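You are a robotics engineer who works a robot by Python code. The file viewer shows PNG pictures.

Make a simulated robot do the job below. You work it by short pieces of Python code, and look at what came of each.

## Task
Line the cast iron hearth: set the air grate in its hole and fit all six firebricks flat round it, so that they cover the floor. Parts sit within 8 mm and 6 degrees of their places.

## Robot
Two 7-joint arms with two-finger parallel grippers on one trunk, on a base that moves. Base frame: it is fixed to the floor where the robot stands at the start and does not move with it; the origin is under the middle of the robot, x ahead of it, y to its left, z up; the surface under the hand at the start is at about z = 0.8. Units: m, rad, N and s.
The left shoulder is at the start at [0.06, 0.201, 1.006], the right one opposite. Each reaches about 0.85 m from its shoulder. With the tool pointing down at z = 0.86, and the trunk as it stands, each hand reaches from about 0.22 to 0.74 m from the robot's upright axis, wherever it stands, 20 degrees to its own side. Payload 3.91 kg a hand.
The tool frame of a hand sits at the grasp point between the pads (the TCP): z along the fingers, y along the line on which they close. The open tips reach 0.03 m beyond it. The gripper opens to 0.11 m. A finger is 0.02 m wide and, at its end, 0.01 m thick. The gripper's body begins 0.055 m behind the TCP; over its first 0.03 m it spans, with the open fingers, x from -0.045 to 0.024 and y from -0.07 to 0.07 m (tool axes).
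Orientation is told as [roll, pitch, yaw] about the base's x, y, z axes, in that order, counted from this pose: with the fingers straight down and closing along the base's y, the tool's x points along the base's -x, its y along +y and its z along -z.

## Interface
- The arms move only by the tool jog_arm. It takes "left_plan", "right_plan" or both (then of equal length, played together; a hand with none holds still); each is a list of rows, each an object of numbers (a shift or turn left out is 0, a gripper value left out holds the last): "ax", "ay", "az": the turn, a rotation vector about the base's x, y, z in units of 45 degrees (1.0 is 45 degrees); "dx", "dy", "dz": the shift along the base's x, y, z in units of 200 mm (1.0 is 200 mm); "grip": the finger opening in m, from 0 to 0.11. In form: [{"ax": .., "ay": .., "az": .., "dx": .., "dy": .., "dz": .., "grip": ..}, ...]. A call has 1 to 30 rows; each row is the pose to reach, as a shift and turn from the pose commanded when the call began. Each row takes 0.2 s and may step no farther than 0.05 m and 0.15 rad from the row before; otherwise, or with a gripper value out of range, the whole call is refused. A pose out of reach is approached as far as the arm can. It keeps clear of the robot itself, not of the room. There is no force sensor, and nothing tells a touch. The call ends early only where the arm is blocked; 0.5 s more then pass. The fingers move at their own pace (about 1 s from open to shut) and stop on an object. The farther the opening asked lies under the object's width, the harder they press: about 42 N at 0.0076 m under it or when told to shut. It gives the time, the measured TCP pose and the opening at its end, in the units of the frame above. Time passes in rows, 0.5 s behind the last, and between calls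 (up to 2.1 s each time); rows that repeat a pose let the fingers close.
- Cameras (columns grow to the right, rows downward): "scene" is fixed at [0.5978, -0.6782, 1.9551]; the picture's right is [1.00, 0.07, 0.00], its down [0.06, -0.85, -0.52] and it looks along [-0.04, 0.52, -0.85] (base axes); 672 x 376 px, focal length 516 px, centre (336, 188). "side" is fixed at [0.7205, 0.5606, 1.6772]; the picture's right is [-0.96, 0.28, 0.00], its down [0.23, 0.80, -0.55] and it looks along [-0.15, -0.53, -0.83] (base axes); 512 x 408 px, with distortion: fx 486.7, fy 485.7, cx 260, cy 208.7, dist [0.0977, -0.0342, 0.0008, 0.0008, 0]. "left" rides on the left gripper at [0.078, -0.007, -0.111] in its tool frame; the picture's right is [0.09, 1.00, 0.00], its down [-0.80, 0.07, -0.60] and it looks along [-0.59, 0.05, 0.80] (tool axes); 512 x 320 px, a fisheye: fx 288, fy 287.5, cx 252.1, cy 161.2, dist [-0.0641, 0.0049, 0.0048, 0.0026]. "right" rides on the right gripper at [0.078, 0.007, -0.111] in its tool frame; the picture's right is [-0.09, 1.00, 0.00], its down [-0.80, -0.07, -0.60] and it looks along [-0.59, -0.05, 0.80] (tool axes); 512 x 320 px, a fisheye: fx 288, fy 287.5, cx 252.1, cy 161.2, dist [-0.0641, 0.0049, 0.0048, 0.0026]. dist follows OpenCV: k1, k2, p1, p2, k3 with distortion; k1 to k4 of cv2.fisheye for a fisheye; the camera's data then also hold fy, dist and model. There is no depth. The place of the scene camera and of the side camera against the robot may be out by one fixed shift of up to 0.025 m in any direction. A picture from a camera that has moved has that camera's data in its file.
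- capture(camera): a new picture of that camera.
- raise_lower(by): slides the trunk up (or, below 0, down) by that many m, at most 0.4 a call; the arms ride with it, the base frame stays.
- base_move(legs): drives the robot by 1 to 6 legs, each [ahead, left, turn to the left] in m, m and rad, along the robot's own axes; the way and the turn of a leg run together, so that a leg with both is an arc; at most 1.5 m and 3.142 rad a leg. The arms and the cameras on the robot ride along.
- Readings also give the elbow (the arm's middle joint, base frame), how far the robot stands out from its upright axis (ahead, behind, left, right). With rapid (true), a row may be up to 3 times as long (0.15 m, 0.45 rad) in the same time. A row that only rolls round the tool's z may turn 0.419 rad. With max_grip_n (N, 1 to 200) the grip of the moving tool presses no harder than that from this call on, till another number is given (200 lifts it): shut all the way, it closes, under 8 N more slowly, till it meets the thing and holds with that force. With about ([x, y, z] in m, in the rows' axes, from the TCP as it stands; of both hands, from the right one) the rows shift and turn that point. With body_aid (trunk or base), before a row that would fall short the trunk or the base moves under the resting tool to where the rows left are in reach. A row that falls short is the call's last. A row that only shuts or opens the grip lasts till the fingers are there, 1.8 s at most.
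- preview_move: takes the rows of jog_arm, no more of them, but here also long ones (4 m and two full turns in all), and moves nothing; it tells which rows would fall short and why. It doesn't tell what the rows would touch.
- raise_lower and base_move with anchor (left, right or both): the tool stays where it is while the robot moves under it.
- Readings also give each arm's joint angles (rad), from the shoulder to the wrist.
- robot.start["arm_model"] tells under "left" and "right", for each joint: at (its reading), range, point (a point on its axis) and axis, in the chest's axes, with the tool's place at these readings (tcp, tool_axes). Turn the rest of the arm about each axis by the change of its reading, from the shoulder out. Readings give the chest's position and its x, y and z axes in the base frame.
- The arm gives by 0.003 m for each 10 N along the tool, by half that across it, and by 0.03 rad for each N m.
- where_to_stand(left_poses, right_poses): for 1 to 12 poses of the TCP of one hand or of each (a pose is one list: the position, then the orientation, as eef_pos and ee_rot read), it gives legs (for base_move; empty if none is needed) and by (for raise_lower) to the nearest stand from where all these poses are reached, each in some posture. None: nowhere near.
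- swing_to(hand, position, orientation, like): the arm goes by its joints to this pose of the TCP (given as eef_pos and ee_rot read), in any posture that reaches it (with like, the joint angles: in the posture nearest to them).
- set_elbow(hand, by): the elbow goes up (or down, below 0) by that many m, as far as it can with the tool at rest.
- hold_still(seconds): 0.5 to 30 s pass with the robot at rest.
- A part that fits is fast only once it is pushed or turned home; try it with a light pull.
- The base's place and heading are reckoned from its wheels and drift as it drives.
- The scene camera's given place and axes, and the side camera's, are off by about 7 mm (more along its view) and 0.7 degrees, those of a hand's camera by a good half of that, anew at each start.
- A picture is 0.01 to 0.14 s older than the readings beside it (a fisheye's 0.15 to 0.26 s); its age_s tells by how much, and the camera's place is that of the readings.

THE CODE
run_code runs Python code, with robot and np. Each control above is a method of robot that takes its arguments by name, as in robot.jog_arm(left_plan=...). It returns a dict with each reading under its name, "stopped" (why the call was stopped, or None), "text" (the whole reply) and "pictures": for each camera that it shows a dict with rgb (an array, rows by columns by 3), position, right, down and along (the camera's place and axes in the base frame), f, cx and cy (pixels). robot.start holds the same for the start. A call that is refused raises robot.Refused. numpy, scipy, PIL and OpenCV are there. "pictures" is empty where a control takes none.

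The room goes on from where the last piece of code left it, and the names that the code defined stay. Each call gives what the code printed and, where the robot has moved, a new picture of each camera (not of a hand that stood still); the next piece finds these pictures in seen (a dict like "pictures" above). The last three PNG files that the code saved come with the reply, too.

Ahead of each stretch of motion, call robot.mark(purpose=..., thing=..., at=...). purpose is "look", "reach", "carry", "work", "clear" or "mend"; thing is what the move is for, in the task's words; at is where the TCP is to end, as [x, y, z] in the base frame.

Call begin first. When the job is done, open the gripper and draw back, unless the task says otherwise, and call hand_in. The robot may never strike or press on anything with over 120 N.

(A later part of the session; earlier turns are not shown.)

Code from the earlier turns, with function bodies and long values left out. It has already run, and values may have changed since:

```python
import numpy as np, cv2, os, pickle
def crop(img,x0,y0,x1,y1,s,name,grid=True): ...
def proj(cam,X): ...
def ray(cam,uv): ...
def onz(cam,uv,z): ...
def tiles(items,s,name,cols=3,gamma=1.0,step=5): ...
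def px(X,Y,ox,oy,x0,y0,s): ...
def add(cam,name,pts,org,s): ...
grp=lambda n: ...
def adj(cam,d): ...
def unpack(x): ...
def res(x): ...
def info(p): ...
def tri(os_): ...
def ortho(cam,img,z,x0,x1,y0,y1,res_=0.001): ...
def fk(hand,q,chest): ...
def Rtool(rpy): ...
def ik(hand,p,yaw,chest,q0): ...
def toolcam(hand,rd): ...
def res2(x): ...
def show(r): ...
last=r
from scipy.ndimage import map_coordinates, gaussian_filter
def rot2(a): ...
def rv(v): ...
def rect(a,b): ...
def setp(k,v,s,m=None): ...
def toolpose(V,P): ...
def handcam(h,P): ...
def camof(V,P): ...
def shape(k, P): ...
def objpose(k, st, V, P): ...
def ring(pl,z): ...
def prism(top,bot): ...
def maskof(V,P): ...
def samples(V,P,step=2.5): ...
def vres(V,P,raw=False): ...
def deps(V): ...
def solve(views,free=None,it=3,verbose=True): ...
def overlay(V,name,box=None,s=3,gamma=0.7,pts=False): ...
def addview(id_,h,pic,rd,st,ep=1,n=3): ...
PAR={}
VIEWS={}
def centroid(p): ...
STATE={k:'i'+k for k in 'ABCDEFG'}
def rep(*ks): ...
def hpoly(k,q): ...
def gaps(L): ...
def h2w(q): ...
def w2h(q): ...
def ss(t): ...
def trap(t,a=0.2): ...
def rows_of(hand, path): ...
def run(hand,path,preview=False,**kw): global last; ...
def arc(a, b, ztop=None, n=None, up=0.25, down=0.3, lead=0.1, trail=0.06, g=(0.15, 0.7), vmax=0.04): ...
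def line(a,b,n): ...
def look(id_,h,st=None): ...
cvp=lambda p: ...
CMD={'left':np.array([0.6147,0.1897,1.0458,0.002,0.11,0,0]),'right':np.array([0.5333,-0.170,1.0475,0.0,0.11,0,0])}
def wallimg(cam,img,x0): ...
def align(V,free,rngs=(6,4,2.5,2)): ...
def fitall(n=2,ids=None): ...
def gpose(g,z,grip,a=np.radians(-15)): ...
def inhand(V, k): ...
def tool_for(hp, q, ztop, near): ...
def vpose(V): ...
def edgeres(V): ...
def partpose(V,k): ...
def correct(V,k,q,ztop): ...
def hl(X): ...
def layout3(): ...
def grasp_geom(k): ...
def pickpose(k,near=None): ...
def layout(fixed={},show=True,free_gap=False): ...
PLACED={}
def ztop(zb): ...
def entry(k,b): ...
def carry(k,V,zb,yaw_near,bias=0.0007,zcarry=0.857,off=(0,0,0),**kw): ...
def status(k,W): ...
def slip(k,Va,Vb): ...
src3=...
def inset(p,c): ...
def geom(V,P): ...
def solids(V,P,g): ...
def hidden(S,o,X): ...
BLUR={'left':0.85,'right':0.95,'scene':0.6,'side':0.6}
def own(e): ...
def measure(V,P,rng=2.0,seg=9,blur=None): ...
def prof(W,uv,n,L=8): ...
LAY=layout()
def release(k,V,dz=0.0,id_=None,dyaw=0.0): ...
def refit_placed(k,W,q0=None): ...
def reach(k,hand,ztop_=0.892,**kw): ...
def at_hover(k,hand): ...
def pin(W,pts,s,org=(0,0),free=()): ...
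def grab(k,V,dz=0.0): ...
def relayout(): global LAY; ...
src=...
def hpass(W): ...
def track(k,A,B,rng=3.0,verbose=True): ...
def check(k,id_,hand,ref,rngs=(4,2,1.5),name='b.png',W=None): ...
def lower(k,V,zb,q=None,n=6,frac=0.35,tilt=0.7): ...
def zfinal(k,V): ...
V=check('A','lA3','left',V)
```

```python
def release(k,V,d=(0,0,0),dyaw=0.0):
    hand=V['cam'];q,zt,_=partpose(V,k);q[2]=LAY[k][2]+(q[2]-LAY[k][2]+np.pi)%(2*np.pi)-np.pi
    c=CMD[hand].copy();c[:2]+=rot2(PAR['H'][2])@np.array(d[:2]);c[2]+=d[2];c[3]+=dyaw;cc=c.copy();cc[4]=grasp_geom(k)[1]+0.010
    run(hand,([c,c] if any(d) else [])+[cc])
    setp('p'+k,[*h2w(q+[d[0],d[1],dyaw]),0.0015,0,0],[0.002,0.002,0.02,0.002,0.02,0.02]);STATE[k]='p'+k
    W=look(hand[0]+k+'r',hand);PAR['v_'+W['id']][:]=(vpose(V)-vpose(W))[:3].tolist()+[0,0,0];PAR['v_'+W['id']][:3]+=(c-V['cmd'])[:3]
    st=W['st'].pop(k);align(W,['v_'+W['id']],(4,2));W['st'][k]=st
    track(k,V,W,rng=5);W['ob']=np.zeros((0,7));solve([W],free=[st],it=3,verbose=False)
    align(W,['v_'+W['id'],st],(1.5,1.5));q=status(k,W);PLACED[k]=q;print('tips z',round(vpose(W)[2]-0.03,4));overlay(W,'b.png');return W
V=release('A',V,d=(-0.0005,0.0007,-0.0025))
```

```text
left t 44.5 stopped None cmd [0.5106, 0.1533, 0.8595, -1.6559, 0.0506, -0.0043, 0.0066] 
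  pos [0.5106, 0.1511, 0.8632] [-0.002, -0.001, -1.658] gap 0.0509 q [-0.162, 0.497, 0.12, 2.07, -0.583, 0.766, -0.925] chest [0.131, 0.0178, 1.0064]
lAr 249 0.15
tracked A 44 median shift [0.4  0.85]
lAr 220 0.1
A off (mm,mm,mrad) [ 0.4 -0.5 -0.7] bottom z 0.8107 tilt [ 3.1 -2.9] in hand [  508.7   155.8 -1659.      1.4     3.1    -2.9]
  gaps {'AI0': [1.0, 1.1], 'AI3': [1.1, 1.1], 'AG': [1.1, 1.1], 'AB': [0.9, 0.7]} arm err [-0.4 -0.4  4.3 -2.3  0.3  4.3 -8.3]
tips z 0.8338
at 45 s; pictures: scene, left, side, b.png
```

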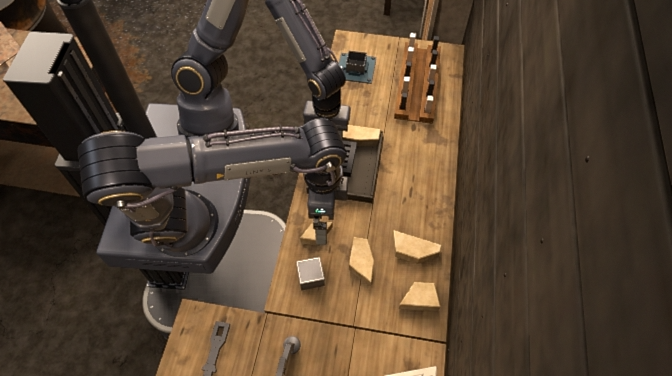

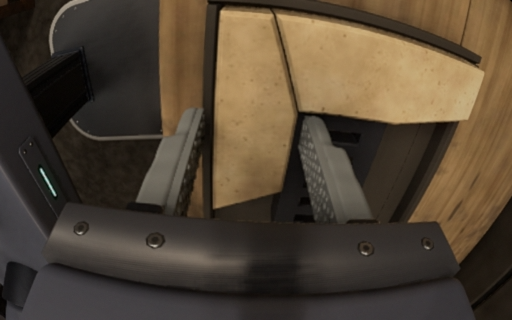

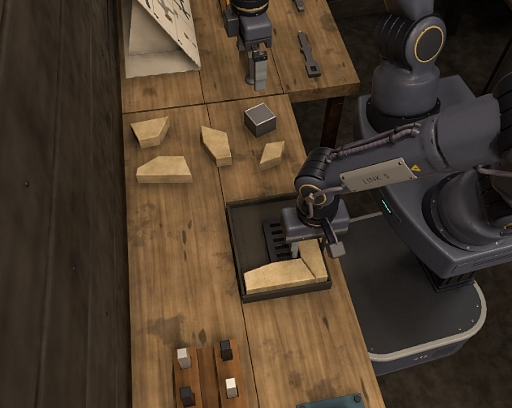

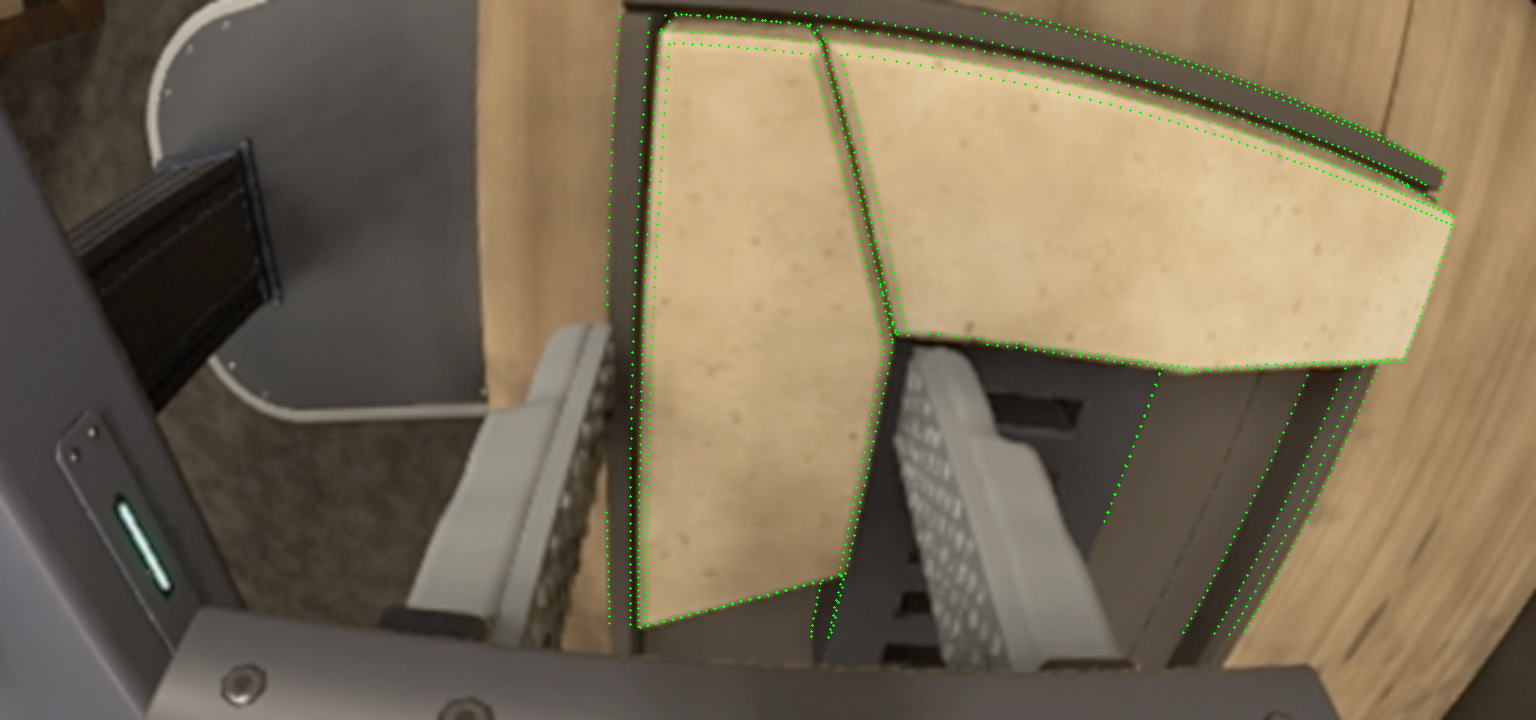

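```python
def run2(pl,pr,preview=False):
    global last
    kw=dict(left_plan=rows_of('left',pl),right_plan=rows_of('right',pr))
    if preview: return print(robot.preview_move(**kw)['text'])
    r=robot.jog_arm(**kw);last=r
    for hand,p in(('left',pl),('right',pr)):
        CMD[hand]=np.array(p[-1],float);print(hand,'t',r['time_s'],'stopped',r['stopped'],'cmd',CMD[hand].round(4).tolist(),'\n  pos',r[hand+'_eef_pos'],r[hand+'_ee_rot'],'gap',r[hand+'_finger_gap'],'q',r[hand+'_joint angles'],'elbow',r[hand+'_elbow'])
    if r['stopped']: print(r['text']);raise RuntimeError('stopped')
    return r
fitall(1);relayout()
DEPTH=0.005
tF=pickpose('F');tF[2]+=0.024
pl=reach('C','left',up=0.16,lead=0.1,down=0.2,trail=0.04,g=(0.2,0.6))
pr=arc(CMD['right'],tF,n=None,vmax=0.028);print(len(pr));pr=np.r_[pr,np.repeat(pr[-1:],len(pl)-len(pr),0)]
run2(pl,pr,preview=True)
```

```text
scene0:168/0.16 side0:194/0.10 l0:235/0.08 l1:196/0.11 r0:88/0.06 r1:197/0.11 lG0:151/0.14 scene1:67/0.15 side1:109/0.08 lG1:152/0.07 lG2:145/0.08 lG3:244/0.12 lG4:291/0.10 lG5:287/0.11 lB0:194/0.08 lB1:166/0.09 lB2:252/0.10 lB3:239/0.11 lB4:217/0.09 lBr:246/0.12 lA0:75/0.16 lA1:70/0.10 lA2:137/0.09 lA3:186/0.08 lAr:219/0.09
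gap 1.06 {'AI0': [1.0, 1.1], 'AI3': [1.1, 1.1], 'AG': [1.0, 1.1], 'AB': [0.9, 0.7], 'AC': [0.9, 1.1], 'BI3': [0.6, 0.5], 'BI2': [0.8, 1.1], 'BG': [1.5, 1.7], 'BF': [1.1, 0.9], 'FI2': [0.7, 0.4], 'FG': [1.2, 1.1], 'FD': [0.6, 1.4], 'DI2': [0.2, 0.5], 'DI1': [0.7, 0.5], 'DG': [0.8, 1.5], 'DE': [0.7, 0.4], 'EI1': [0.7, 0.4], 'EI0': [0.1, 0.5], 'EG': [1.1, 1.5], 'EC': [0.6, 1.3], 'CI0': [0.9, 0.5], 'CG': [1.1, 2.0]}
27 rows
[[ 0.511  0.153  0.864 -1.656  0.051]
 [ 0.511  0.153  0.874 -1.656  0.051]
 [ 0.511  0.153  0.885 -1.654  0.051]
 [ 0.511  0.15   0.891 -1.627  0.051]]
14
every row is in reach
at 45 s; pictures: scene, side
```

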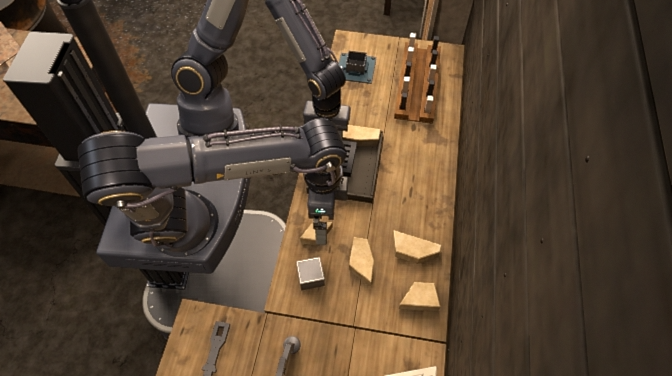

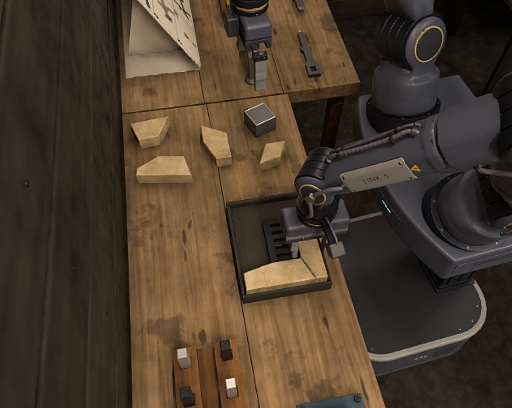

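```python
r=run2(pl,pr)
VF=look('rF0','right');V=look('lC0','left')
PAR['v_lC0'][:3]=[0,0,0.001]
align(V,['v_lC0'],(5,3,2,1.5));align(VF,['v_rF0'],(5,3,2,1.5))
for W in(V,VF): print('arm err',((vpose(W)-W['cmd'])*1000).round(1))
overlay(V,'a.png');overlay(VF,'b.png')
```

```text
left t 51.0 stopped None cmd [0.5023, -0.1137, 0.8744, 1.0733, 0.0566, 0.0, 0.0] 
  pos [0.5004, -0.1142, 0.8759] [0.0, 0.002, 1.074] gap 0.0569 q [-1.07, 0.953, -0.354, 1.571, 0.066, 0.909, 1.845] elbow [0.3168, 0.0611, 1.2728]
right t 51.0 stopped None cmd [0.7558, -0.2496, 0.8764, 0.0078, 0.0716, 0.0, 0.0] 
  pos [0.7547, -0.2507, 0.8764] [0.002, 0.004, 0.015] gap 0.072 q [0.072, 0.93, 0.01, 0.986, -0.382, 1.227, 0.054] elbow [0.461, -0.2693, 1.191]
lC0 120 0.24
rF0 140 0.21
arm err [-1.5 -1.9  1.   1.   0.3  1.   2.9]
arm err [-1.2 -0.7 -0.3 -0.1  0.4 -4.2  1.8]
at 51 s; pictures: scene, right, left, side, a.png, b.png
```

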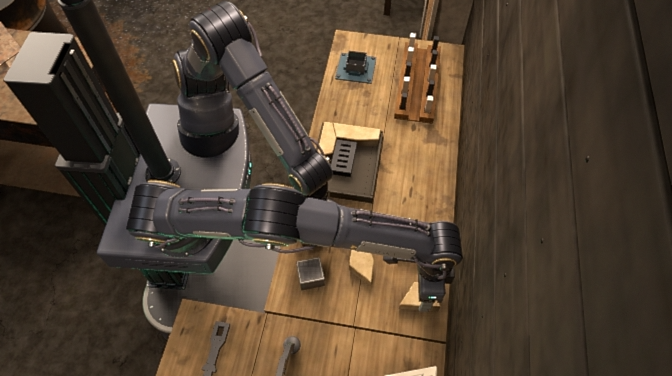

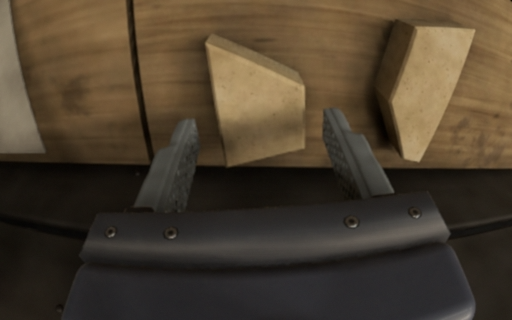

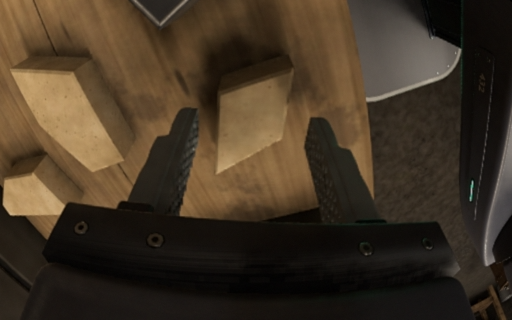

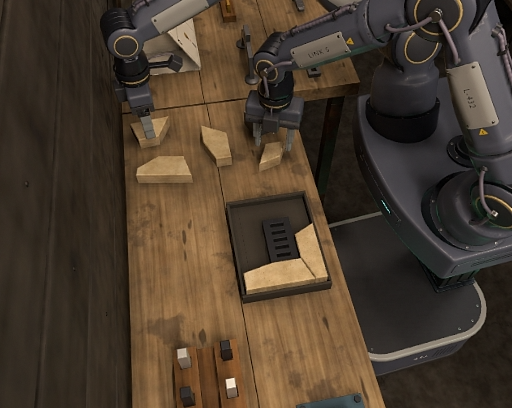

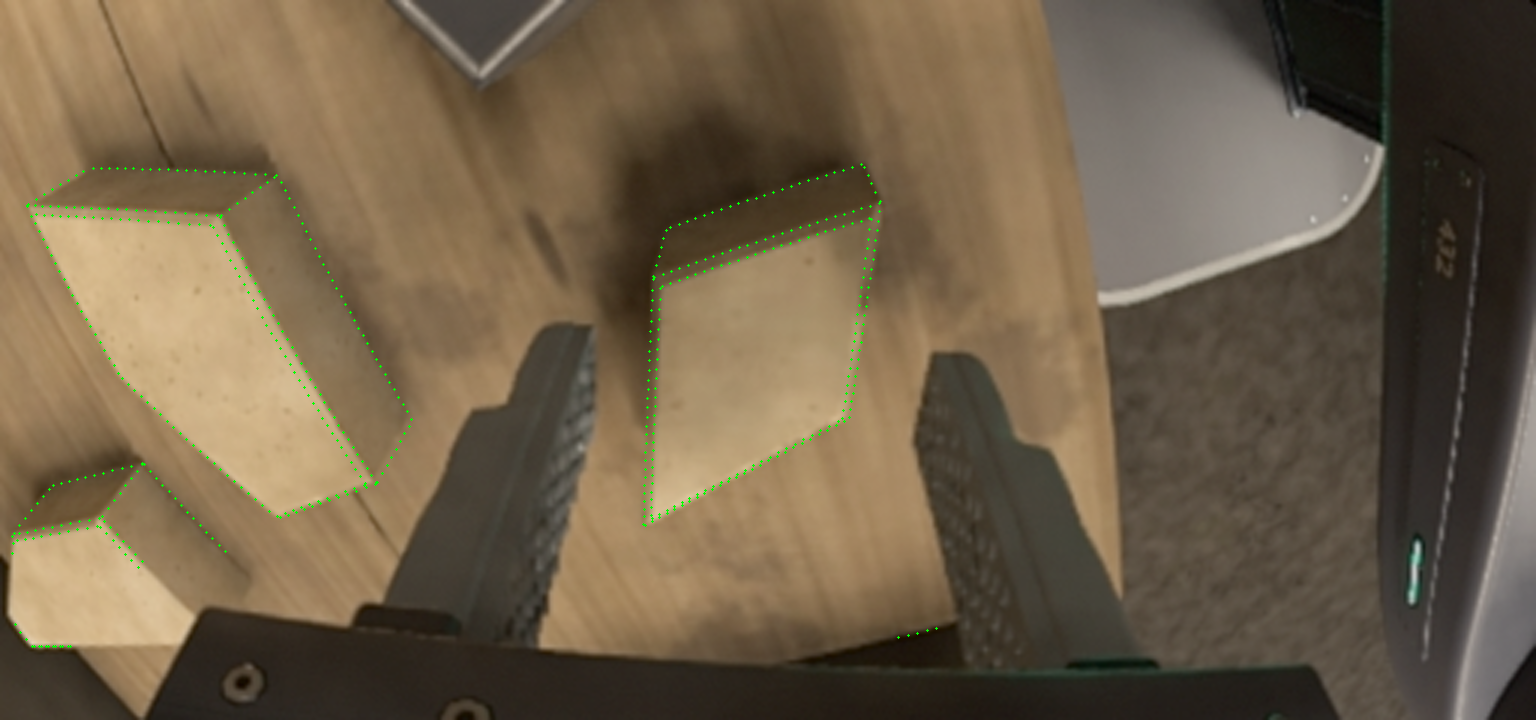

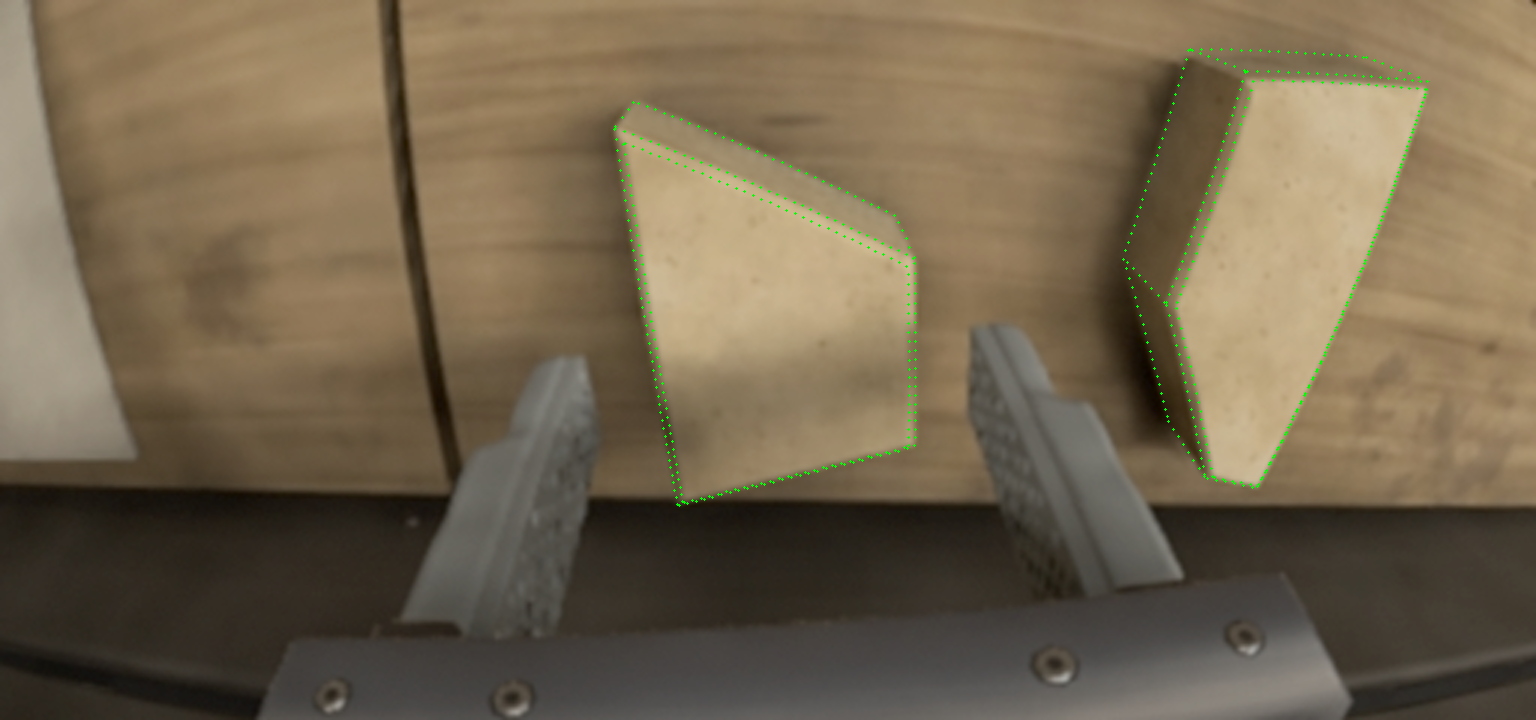

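```python
Vs=addview('side2','side',robot.capture(camera='side')['pictures']['side'],None,{k:STATE[k] for k in 'ABDEG'})
fitall(3);rep('z','pA','pB','pG','he_right');relayout()
for W in(V,VF): print('arm err',((vpose(W)-W['cmd'])*1000).round(1))
overlay(V,'a.png',box=(190,40,320,190),s=7)
V=grab('C',V)
```

```text
scene0:163/0.20 side0:193/0.09 l0:236/0.08 l1:196/0.11 r0:84/0.08 r1:195/0.12 lG0:151/0.13 scene1:68/0.22 side1:109/0.08 lG1:152/0.07 lG2:146/0.08 lG3:247/0.12 lG4:290/0.11 lG5:286/0.11 lB0:195/0.08 lB1:167/0.08 lB2:253/0.10 lB3:237/0.10 lB4:222/0.09 lBr:245/0.12 lA0:75/0.15 lA1:70/0.09 lA2:138/0.09 lA3:184/0.08 lAr:223/0.09 rF0:142/0.09 lC0:115/0.09 side2:117/0.14
z [799.1  28.5  26.2  10.2  26.6] +- [0.3 0.2 0.2 0.2 0.3]
pA [  508.6   155.7 -1658.6     1.2     1.8    -4. ] +- [0.3 0.3 1.7 0.4 4.  7.2]
pB [ 583.5  186.6 3042.3    1.6    3.3    1.5] +- [0.3 0.3 1.5 0.2 4.5 2.4]
pG [555.6 112.4 -95.1   0.7   2.    4.8] +- [0.2 0.3 2.1 0.2 2.3 2.2]
he_right [ 3.  -3.5  0.1  2.7 -2.4  3.9] +- [0.5 0.5 0.4 2.5 2.9 2.1]
gap 1.17 {'AI0': [1.0, 1.1], 'AI3': [1.1, 1.1], 'AG': [1.1, 1.1], 'AB': [0.9, 0.7], 'AC': [1.0, 1.0], 'BI3': [0.6, 0.5], 'BI2': [0.8, 1.0], 'BG': [1.5, 1.6], 'BF': [1.7, 0.9], 'FI2': [0.7, 0.7], 'FG': [1.4, 1.2], 'FD': [1.4, 1.2], 'DI2': [0.2, 0.4], 'DI1': [0.8, 0.7], 'DG': [1.4, 1.6], 'DE': [0.5, 0.1], 'EI1': [0.6, 0.3], 'EI0': [0.1, 0.5], 'EG': [1.2, 1.5], 'EC': [0.8, 1.2], 'CI0': [1.0, 0.6], 'CG': [1.7, 1.7]}
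arm err [-1.5 -1.5  1.5  0.2  0.3  1.1  4.3]
arm err [-1.1 -1.  -0.3  3.9  0.4  0.2  3.5]
correction [  1.5   1.8 -23.4 -11.5   0.   -0.5  -2.2]
left t 53.0 stopped None cmd [0.5038, -0.1119, 0.851, 1.0618, 0.0283, -0.0005, -0.0022] 
  pos [0.5039, -0.1111, 0.8531] [0.002, 0.002, 1.064] gap 0.0399 q [-1.049, 0.995, -0.347, 1.583, 0.07, 0.855, 1.826] chest [0.132, 0.0178, 1.0053]
lC1 92 0.11
arm err [ 0.1  0.3  2.1  2.8 11.6  2.4  8. ] depth 0.0044 width model 0.0403 moved [ 0.1 -0.   2. ]
at 53 s; pictures: scene, left, side, a.png, b.png
```

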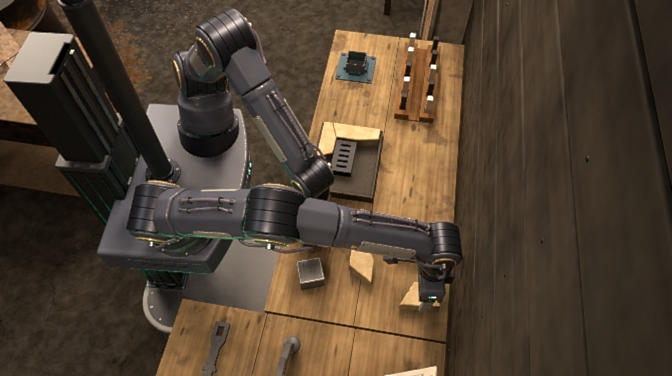

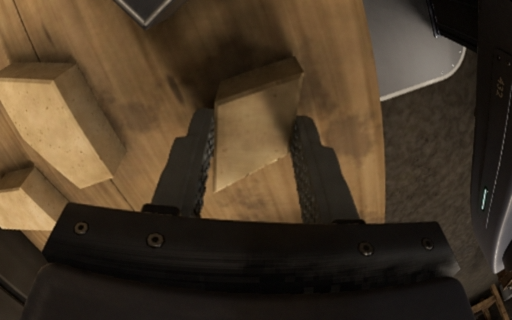

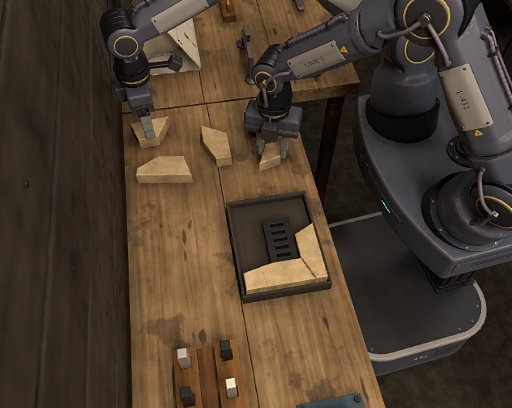

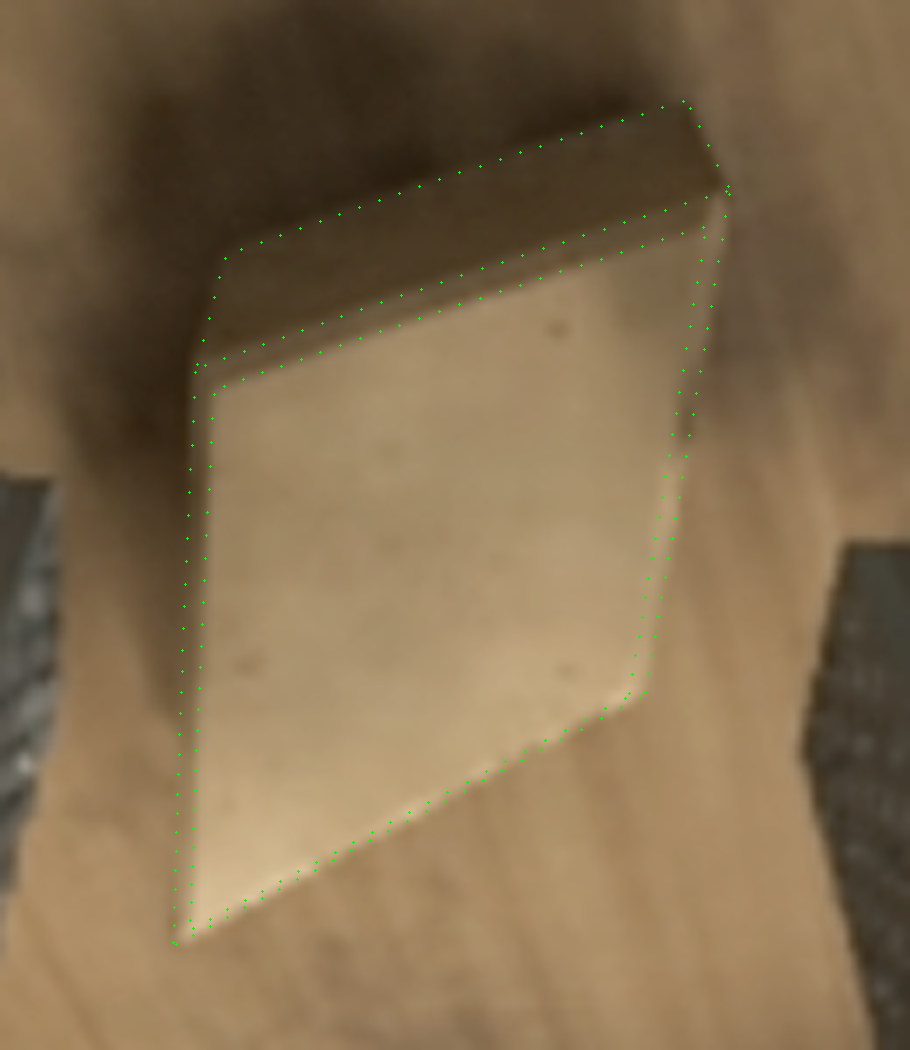

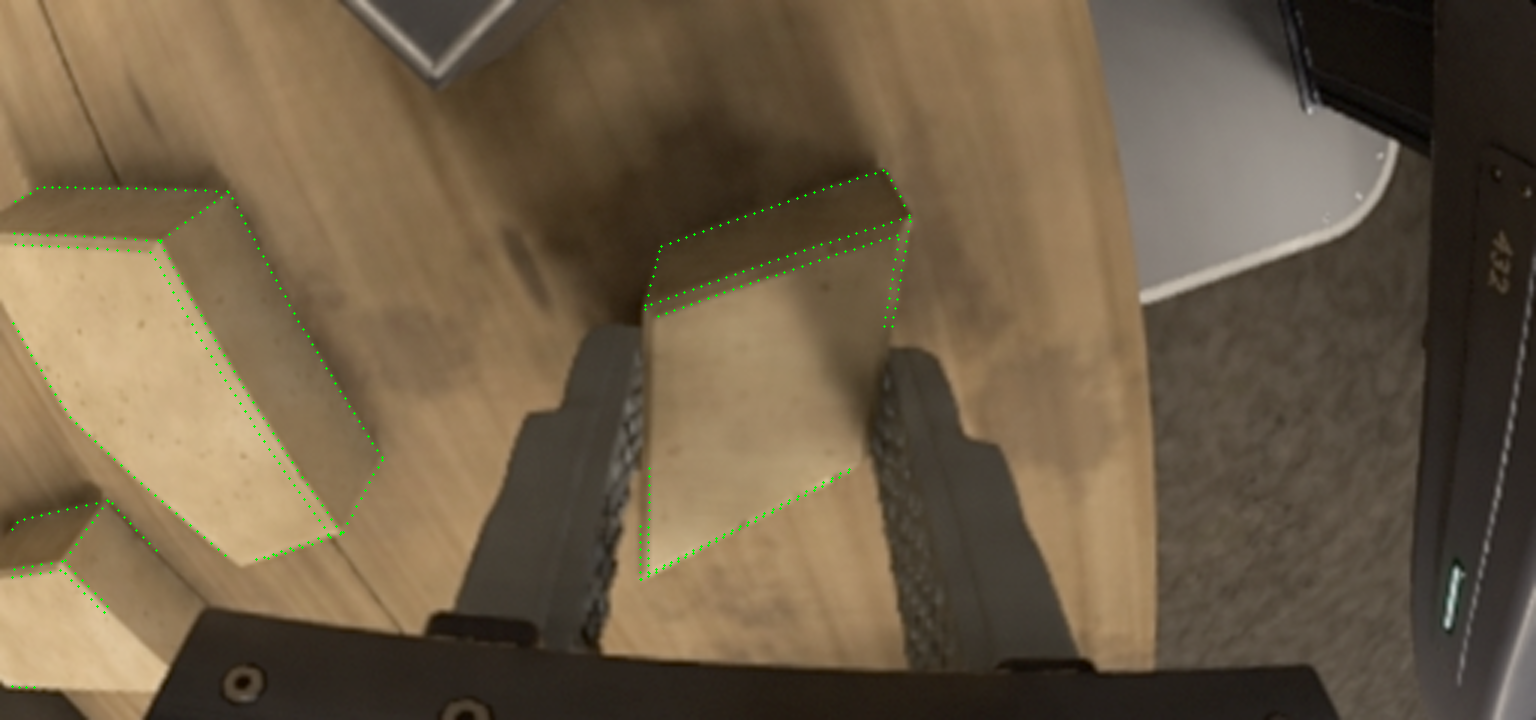

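```python
path=carry('C',V,0.8445,np.radians(-95),bias=0.0003,zcarry=0.862,off=(0.001,0,0),lead=0.07,trail=0.08,up=0.17,down=0.2)
r=run('left',path)
V=check('C','lC2','left',V,rngs=(5,3,2,1.5))
```

```text
in hand [ 0.0017 -0.0006 -0.0256 -0.0061 -0.0012 -0.0033]
27 rows
left t 58.7 stopped None cmd [0.5033, 0.0787, 0.8986, -1.6694, 0.0283, 0.0006, -0.0062] 
  pos [0.5017, 0.0809, 0.8996] [0.005, 0.002, -1.671] gap 0.0399 q [-0.349, 0.515, 0.182, 1.993, -0.522, 0.885, -0.775] chest [0.1324, 0.0191, 1.0052]
tracked C 6 median shift [0.1 0.1]
slip [ 0.1  0.   0.  -9.7 -0.7 -1.3]
lC2 172 0.14
lC2 173 0.15
C off (mm,mm,mrad) [-0.1  1.5 -1.2] bottom z 0.8467 tilt [4.1 9.6] in hand [  1.6  -0.6 -25.4 -16.    0.5  -5.2]
  gaps {'AC': [-0.4, -0.4], 'CI0': [0.9, 0.5], 'CG': [1.8, 1.7]} arm err [-0.7  1.4  2.   0.6 11.6  1.4 -0.1]
at 59 s; pictures: scene, left, side, b.png
```

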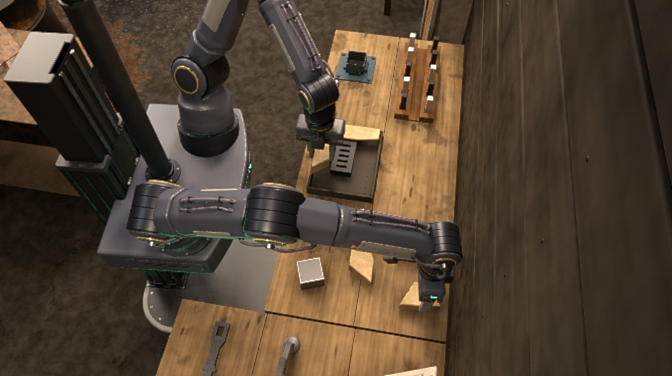

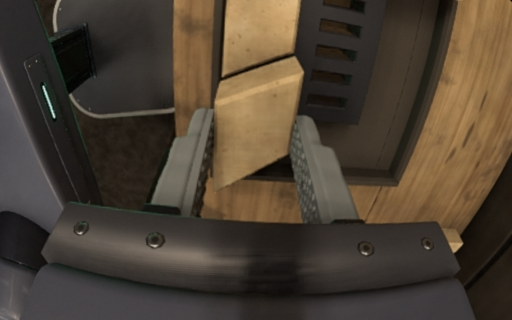

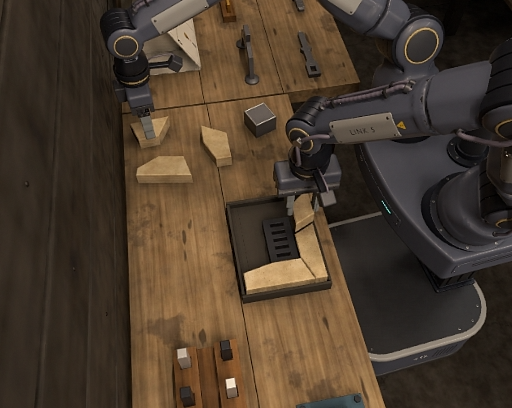

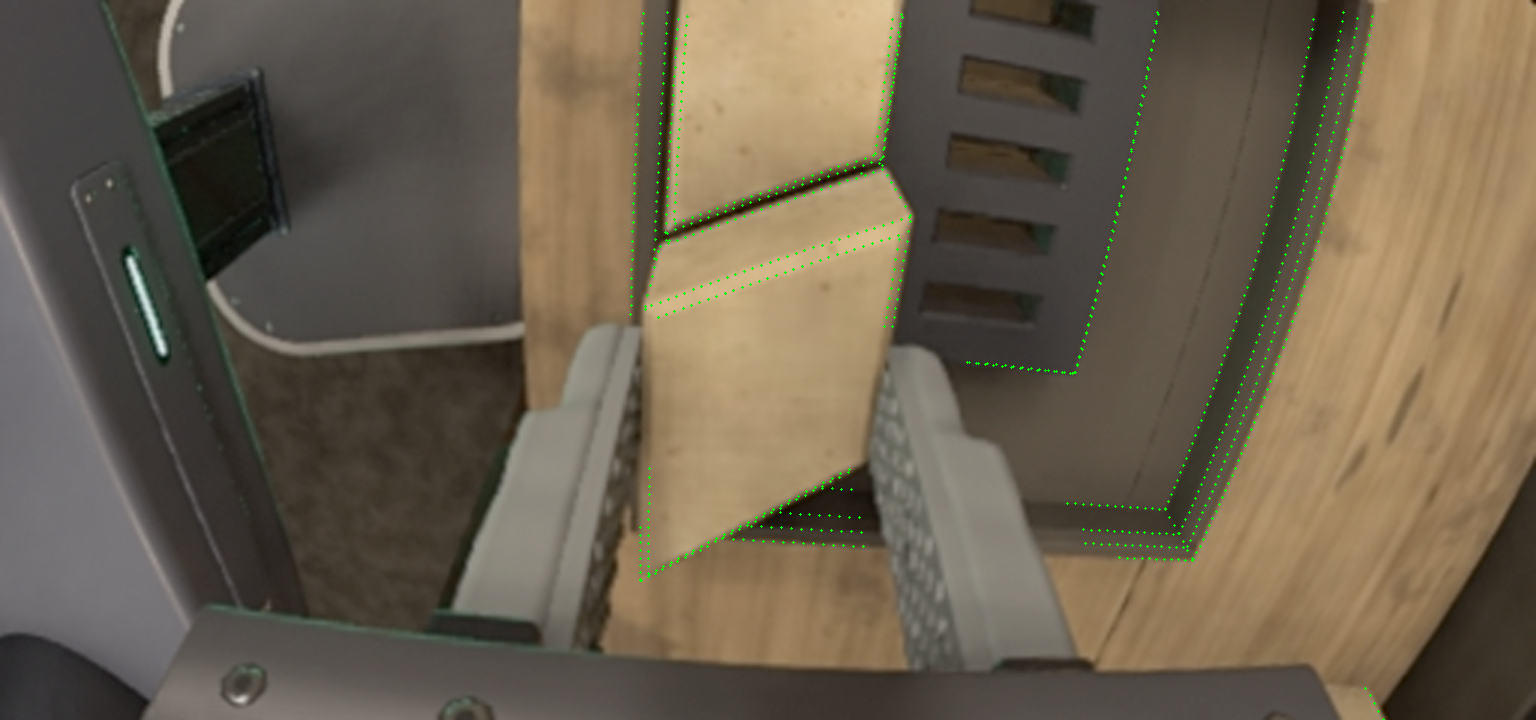

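```python
def firm(k,W,ref):
    hp=inhand(ref,k);nm=W['st'][k];hp[3]*=0.4;hp[5]*=0.7;setp(nm,hp,[0.0005,0.0005,0.0003,0.002,0.004,0.003])
track('A',VIEWS['lAr'],V)
firm('C',V,VIEWS['lC1']);fitall(2);rep('pA','pG');relayout();status('C',V)
r=lower('C',V,zfinal('C',V)-0.001,q=LAY['C']+[-0.0003,0.0003,0],n=7)
V=check('C','lC3','left',V)
```

```text
tracked A 11 median shift [ 0.2 -0. ]
scene0:163/0.20 side0:194/0.09 l0:236/0.08 l1:197/0.11 r0:84/0.08 r1:195/0.12 lG0:151/0.14 scene1:68/0.22 side1:109/0.08 lG1:151/0.07 lG2:146/0.09 lG3:246/0.12 lG4:290/0.10 lG5:289/0.11 lB0:196/0.08 lB1:167/0.07 lB2:255/0.10 lB3:237/0.09 lB4:220/0.08 lBr:248/0.11 lA0:75/0.14 lA1:68/0.09 lA2:139/0.09 lA3:185/0.09 lAr:220/0.09 rF0:139/0.09 lC0:117/0.09 side2:118/0.13 lC1:90/0.10 lC2:173/0.12
pA [  508.6   155.7 -1658.2     1.1     2.8    -4.3] +- [0.2 0.3 1.5 0.4 3.9 6.8]
pG [555.6 112.4 -95.2   0.7   2.    4.6] +- [0.2 0.3 2.1 0.2 2.3 2.2]
gap 1.18 {'AI0': [1.0, 1.1], 'AI3': [1.1, 1.1], 'AG': [1.1, 1.1], 'AB': [0.9, 0.7], 'AC': [1.1, 1.0], 'BI3': [0.6, 0.5], 'BI2': [0.8, 1.0], 'BG': [1.5, 1.7], 'BF': [1.7, 1.0], 'FI2': [0.7, 0.7], 'FG': [1.4, 1.2], 'FD': [1.4, 1.2], 'DI2': [0.2, 0.4], 'DI1': [0.8, 0.8], 'DG': [1.4, 1.6], 'DE': [0.4, 0.1], 'EI1': [0.6, 0.3], 'EI0': [0.0, 0.4], 'EG': [1.1, 1.4], 'EC': [0.9, 1.2], 'CI0': [1.0, 0.6], 'CG': [1.7, 1.7]}
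C off (mm,mm,mrad) [-0.2  1.8 -4.7] bottom z 0.8466 tilt [ 0.6 -3.2] in hand [  1.6  -0.6 -25.5  -3.2  -1.3  -2.9]
  gaps {'AC': [-0.6, -0.5], 'CI0': [0.9, 0.3], 'CG': [2.0, 1.6]} arm err [-0.8  1.5  2.   0.5 11.6  1.  -0.4]
step [ -0.2  -1.4 -37.8   4.7   0.   -0.6   3.2]
left t 60.3 stopped None cmd [0.5031, 0.0773, 0.8607, -1.6646, 0.0283, -0.0, -0.0029] 
  pos [0.5012, 0.0775, 0.8645] [0.005, 0.001, -1.671] gap 0.0399 q [-0.349, 0.595, 0.145, 2.021, -0.578, 0.78, -0.73] chest [0.132, 0.019, 1.0055]
tracked C 19 median shift [-0. -0.]
slip [-0.   0.   0.   1.2 -0.5 -0.1]
lC3 187 0.13
lC3 189 0.12
C off (mm,mm,mrad) [-0.3  0.1 -5.7] bottom z 0.8108 tilt [-2.2 -3.3] in hand [  1.6  -0.6 -25.4  -2.3  -2.2  -3.6]
  gaps {'AC': [0.8, 1.0], 'CI0': [0.8, 0.1], 'CG': [2.1, 1.7]} arm err [-0.8  1.3  4.  -4.4 11.6 -0.2 -2.9]
at 60 s; pictures: scene, left, side, b.png
```

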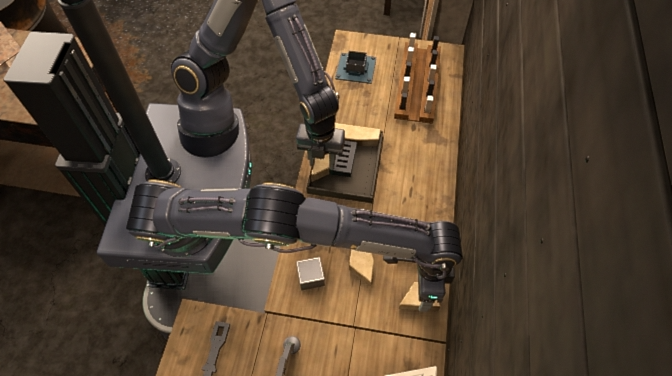

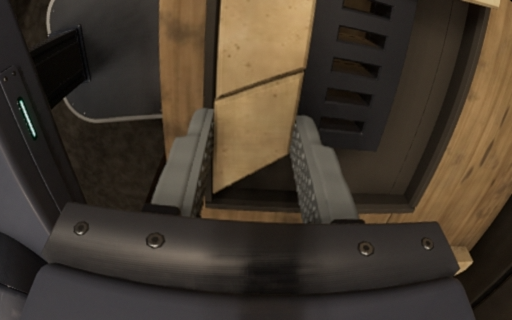

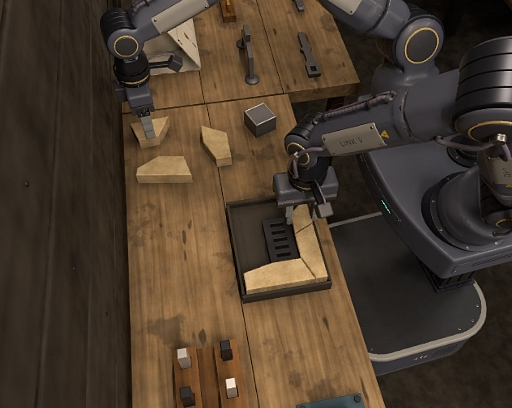

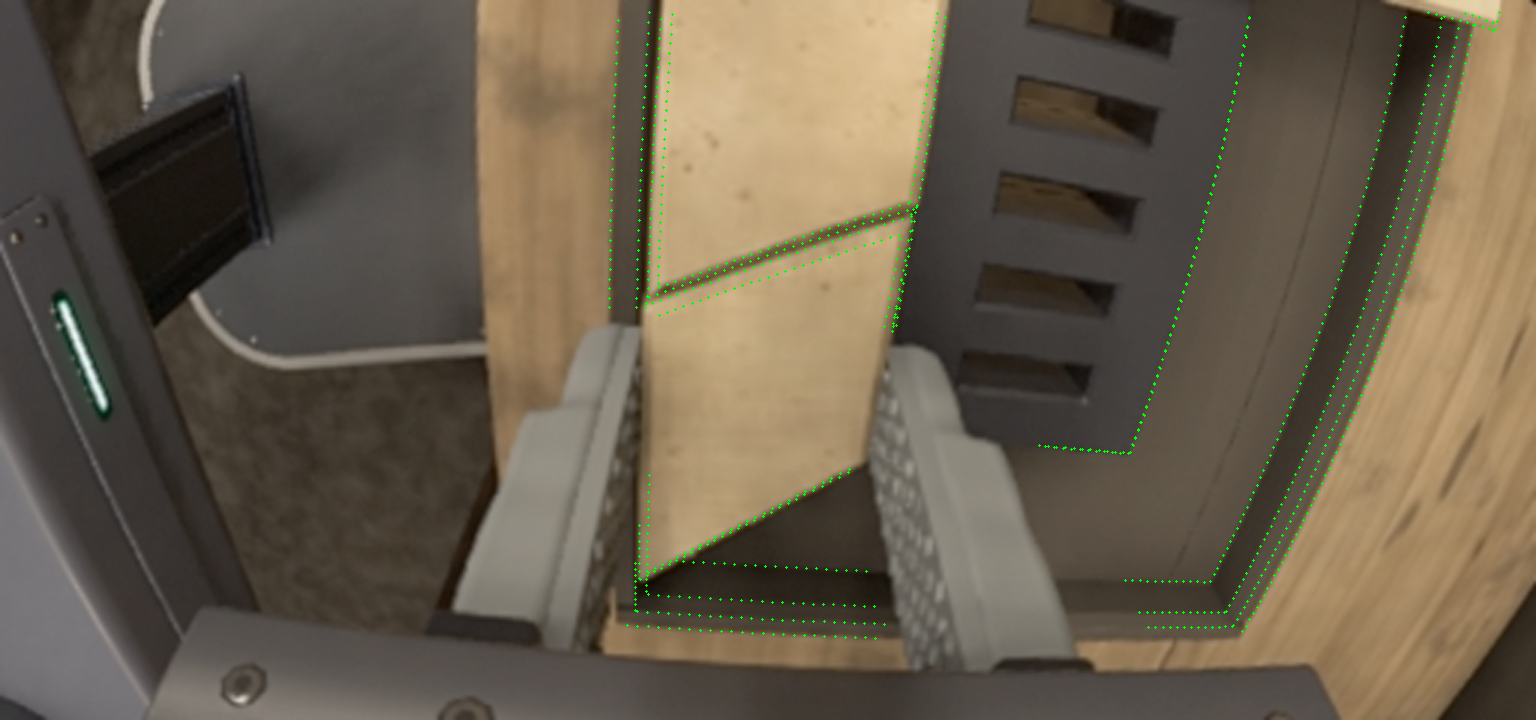

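```python
park=np.array([0.48,0.38,0.98,CMD['left'][3],0.05,0,0])
robot.mark(purpose='clear',thing='firebrick',at=[float(x) for x in park[:3]])
V=release('C',V)
park[4]=CMD['left'][4];a=CMD['left'].copy();n=13;t=np.arange(1,n+1)/n
path=a+(park-a)*trap((t-0.18)/0.82,0.25)[:,None];path[:,2]=a[2]+0.04*ss(t/0.3)+(park[2]-a[2]-0.04)*ss(t)
print(np.linalg.norm(np.diff(np.r_[[a],path],axis=0)[:,:3],axis=1).round(3));print(path[:5,:3].round(3))
r=run('left',path)
```

```text
left t 61.1 stopped None cmd [0.5031, 0.0773, 0.8607, -1.6646, 0.0502, -0.0, -0.0029] 
  pos [0.5006, 0.0772, 0.8633] [0.005, -0.001, -1.668] gap 0.0496 q [-0.351, 0.595, 0.143, 2.023, -0.578, 0.777, -0.726] chest [0.131, 0.0183, 1.0069]
lCr 208 0.15
tracked C 16 median shift [ 0.1 -0.7]
lCr 191 0.14
C off (mm,mm,mrad) [-0.3  0.5 -0.4] bottom z 0.8108 tilt [11.5  1.9] in hand [  501.7    77.4 -1667.4     1.6    11.5     1.9]
  gaps {'AC': [0.6, 0.5], 'CI0': [0.7, 0.3], 'CG': [2.0, 1.9]} arm err [-1.3  1.4  3.1 -1.4 -0.6 -0.1 -1.6]
tips z 0.8338
[0.008 0.018 0.02  0.021 0.032 0.039 0.039 0.039 0.039 0.039 0.035 0.022 0.007]
[[0.503 0.077 0.869]
 [0.503 0.077 0.887]
 [0.503 0.08  0.906]
 [0.502 0.097 0.919]
 [0.499 0.128 0.927]]
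left t 64.8 stopped None cmd [0.48, 0.38, 0.98, -1.6646, 0.0502, 0.0, 0.0] 
  pos [0.4783, 0.3791, 0.9806] [0.004, -0.001, -1.666] gap 0.0497 q [0.218, 0.028, -0.079, 1.915, -0.37, 1.117, -1.813] chest [0.1319, 0.0186, 1.0065]
at 65 s; pictures: scene, left, side, b.png
```

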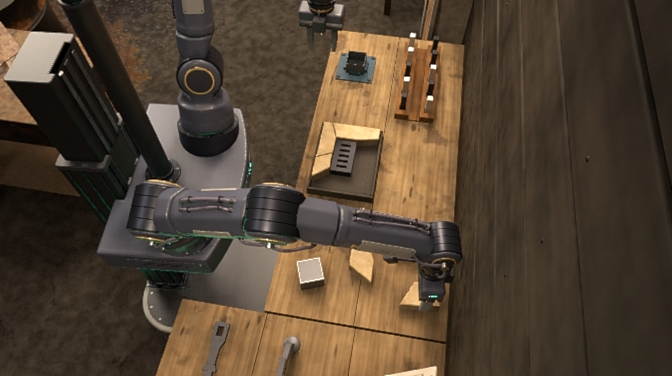

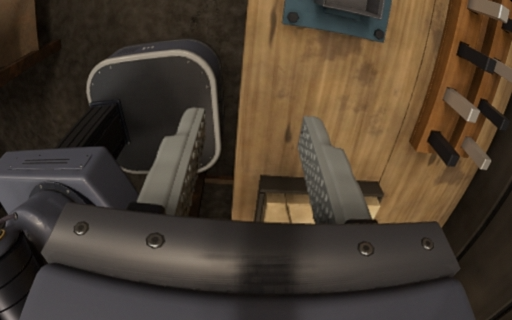

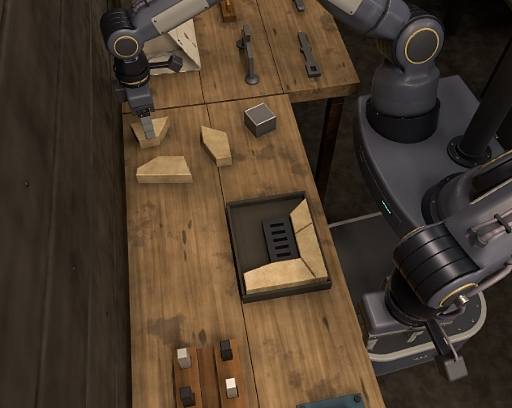

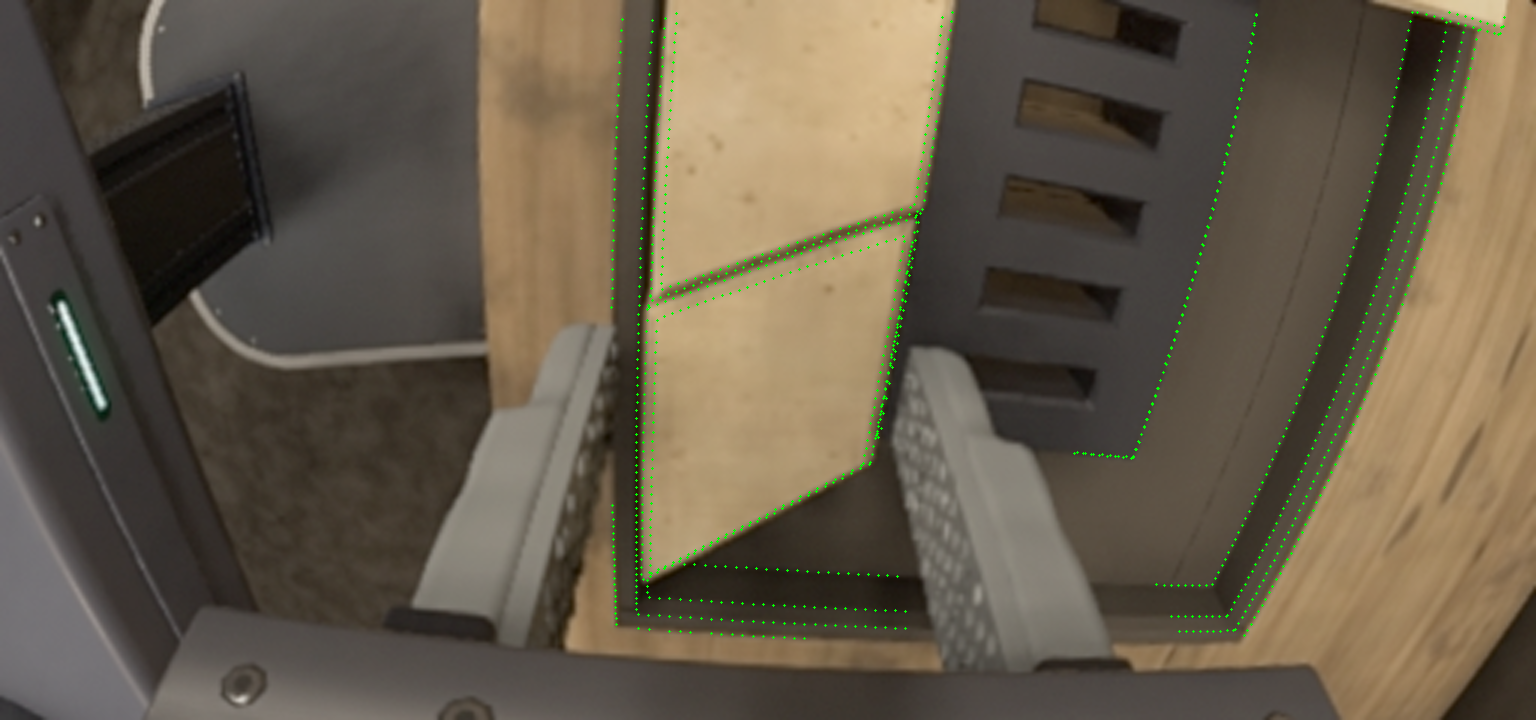

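```python
pic=robot.capture(camera='right')['pictures']['right']
V=addview('rF0b','right',pic,last,STATE);V['cmd']=CMD['right'].copy()
align(V,['v_rF0b'],(3,2,1.5));fitall(1);relayout()
print('arm err',((vpose(V)-V['cmd'])*1000).round(1));rep('he_right')
gp=V['gap']/2;print(proj(handcam('right',PAR),[(0.01,-gp,0.03),(-0.01,-gp,0.03),(0.01,gp,0.03),(-0.01,gp,0.03)]).round(1))
tiles([(V['img'],160,105,60,60),(V['img'],305,95,60,60)],10,'a.png',cols=2,gamma=0.6)
overlay(V,'b.png',box=(190,20,490,190),s=5)
```

```text
rF0b 135 0.11
scene0:162/0.20 side0:194/0.10 l0:236/0.08 l1:197/0.11 r0:84/0.08 r1:197/0.12 lG0:153/0.15 scene1:68/0.23 side1:109/0.08 lG1:155/0.08 lG2:143/0.08 lG3:246/0.12 lG4:290/0.11 lG5:289/0.11 lB0:197/0.08 lB1:167/0.08 lB2:255/0.09 lB3:240/0.09 lB4:220/0.09 lBr:248/0.11 lA0:73/0.14 lA1:68/0.09 lA2:140/0.10 lA3:185/0.09 lAr:221/0.10 rF0:139/0.08 lC0:119/0.10 side2:118/0.13 lC1:90/0.10 lC2:172/0.12 lC3:188/0.12 lCr:191/0.12 rF0b:135/0.08
gap 1.12 {'AI0': [1.0, 1.1], 'AI3': [1.1, 1.0], 'AG': [1.1, 1.1], 'AB': [0.8, 0.6], 'AC': [0.5, 0.5], 'BI3': [0.6, 0.5], 'BI2': [0.8, 1.1], 'BG': [1.5, 1.7], 'BF': [1.7, 1.0], 'FI2': [0.7, 0.7], 'FG': [1.4, 1.1], 'FD': [1.4, 1.3], 'DI2': [0.2, 0.4], 'DI1': [0.8, 0.8], 'DG': [1.4, 1.6], 'DE': [0.4, 0.1], 'EI1': [0.7, 0.4], 'EI0': [-0.1, 0.3], 'EG': [1.0, 1.2], 'EC': [1.3, 1.6], 'CI0': [0.7, 0.2], 'CG': [2.1, 1.9]}
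arm err [-1.6  0.4  0.6  4.9  0.4 -0.3  5.2]
he_right [ 3.  -3.5  0.1  2.9 -2.8  4. ] +- [0.4 0.5 0.4 2.3 2.7 1.9]
[[194.  117.3]
 [200.5 146.6]
 [322.8 107.4]
 [321.6 137.7]]
at 65 s; pictures: a.png, b.png
```

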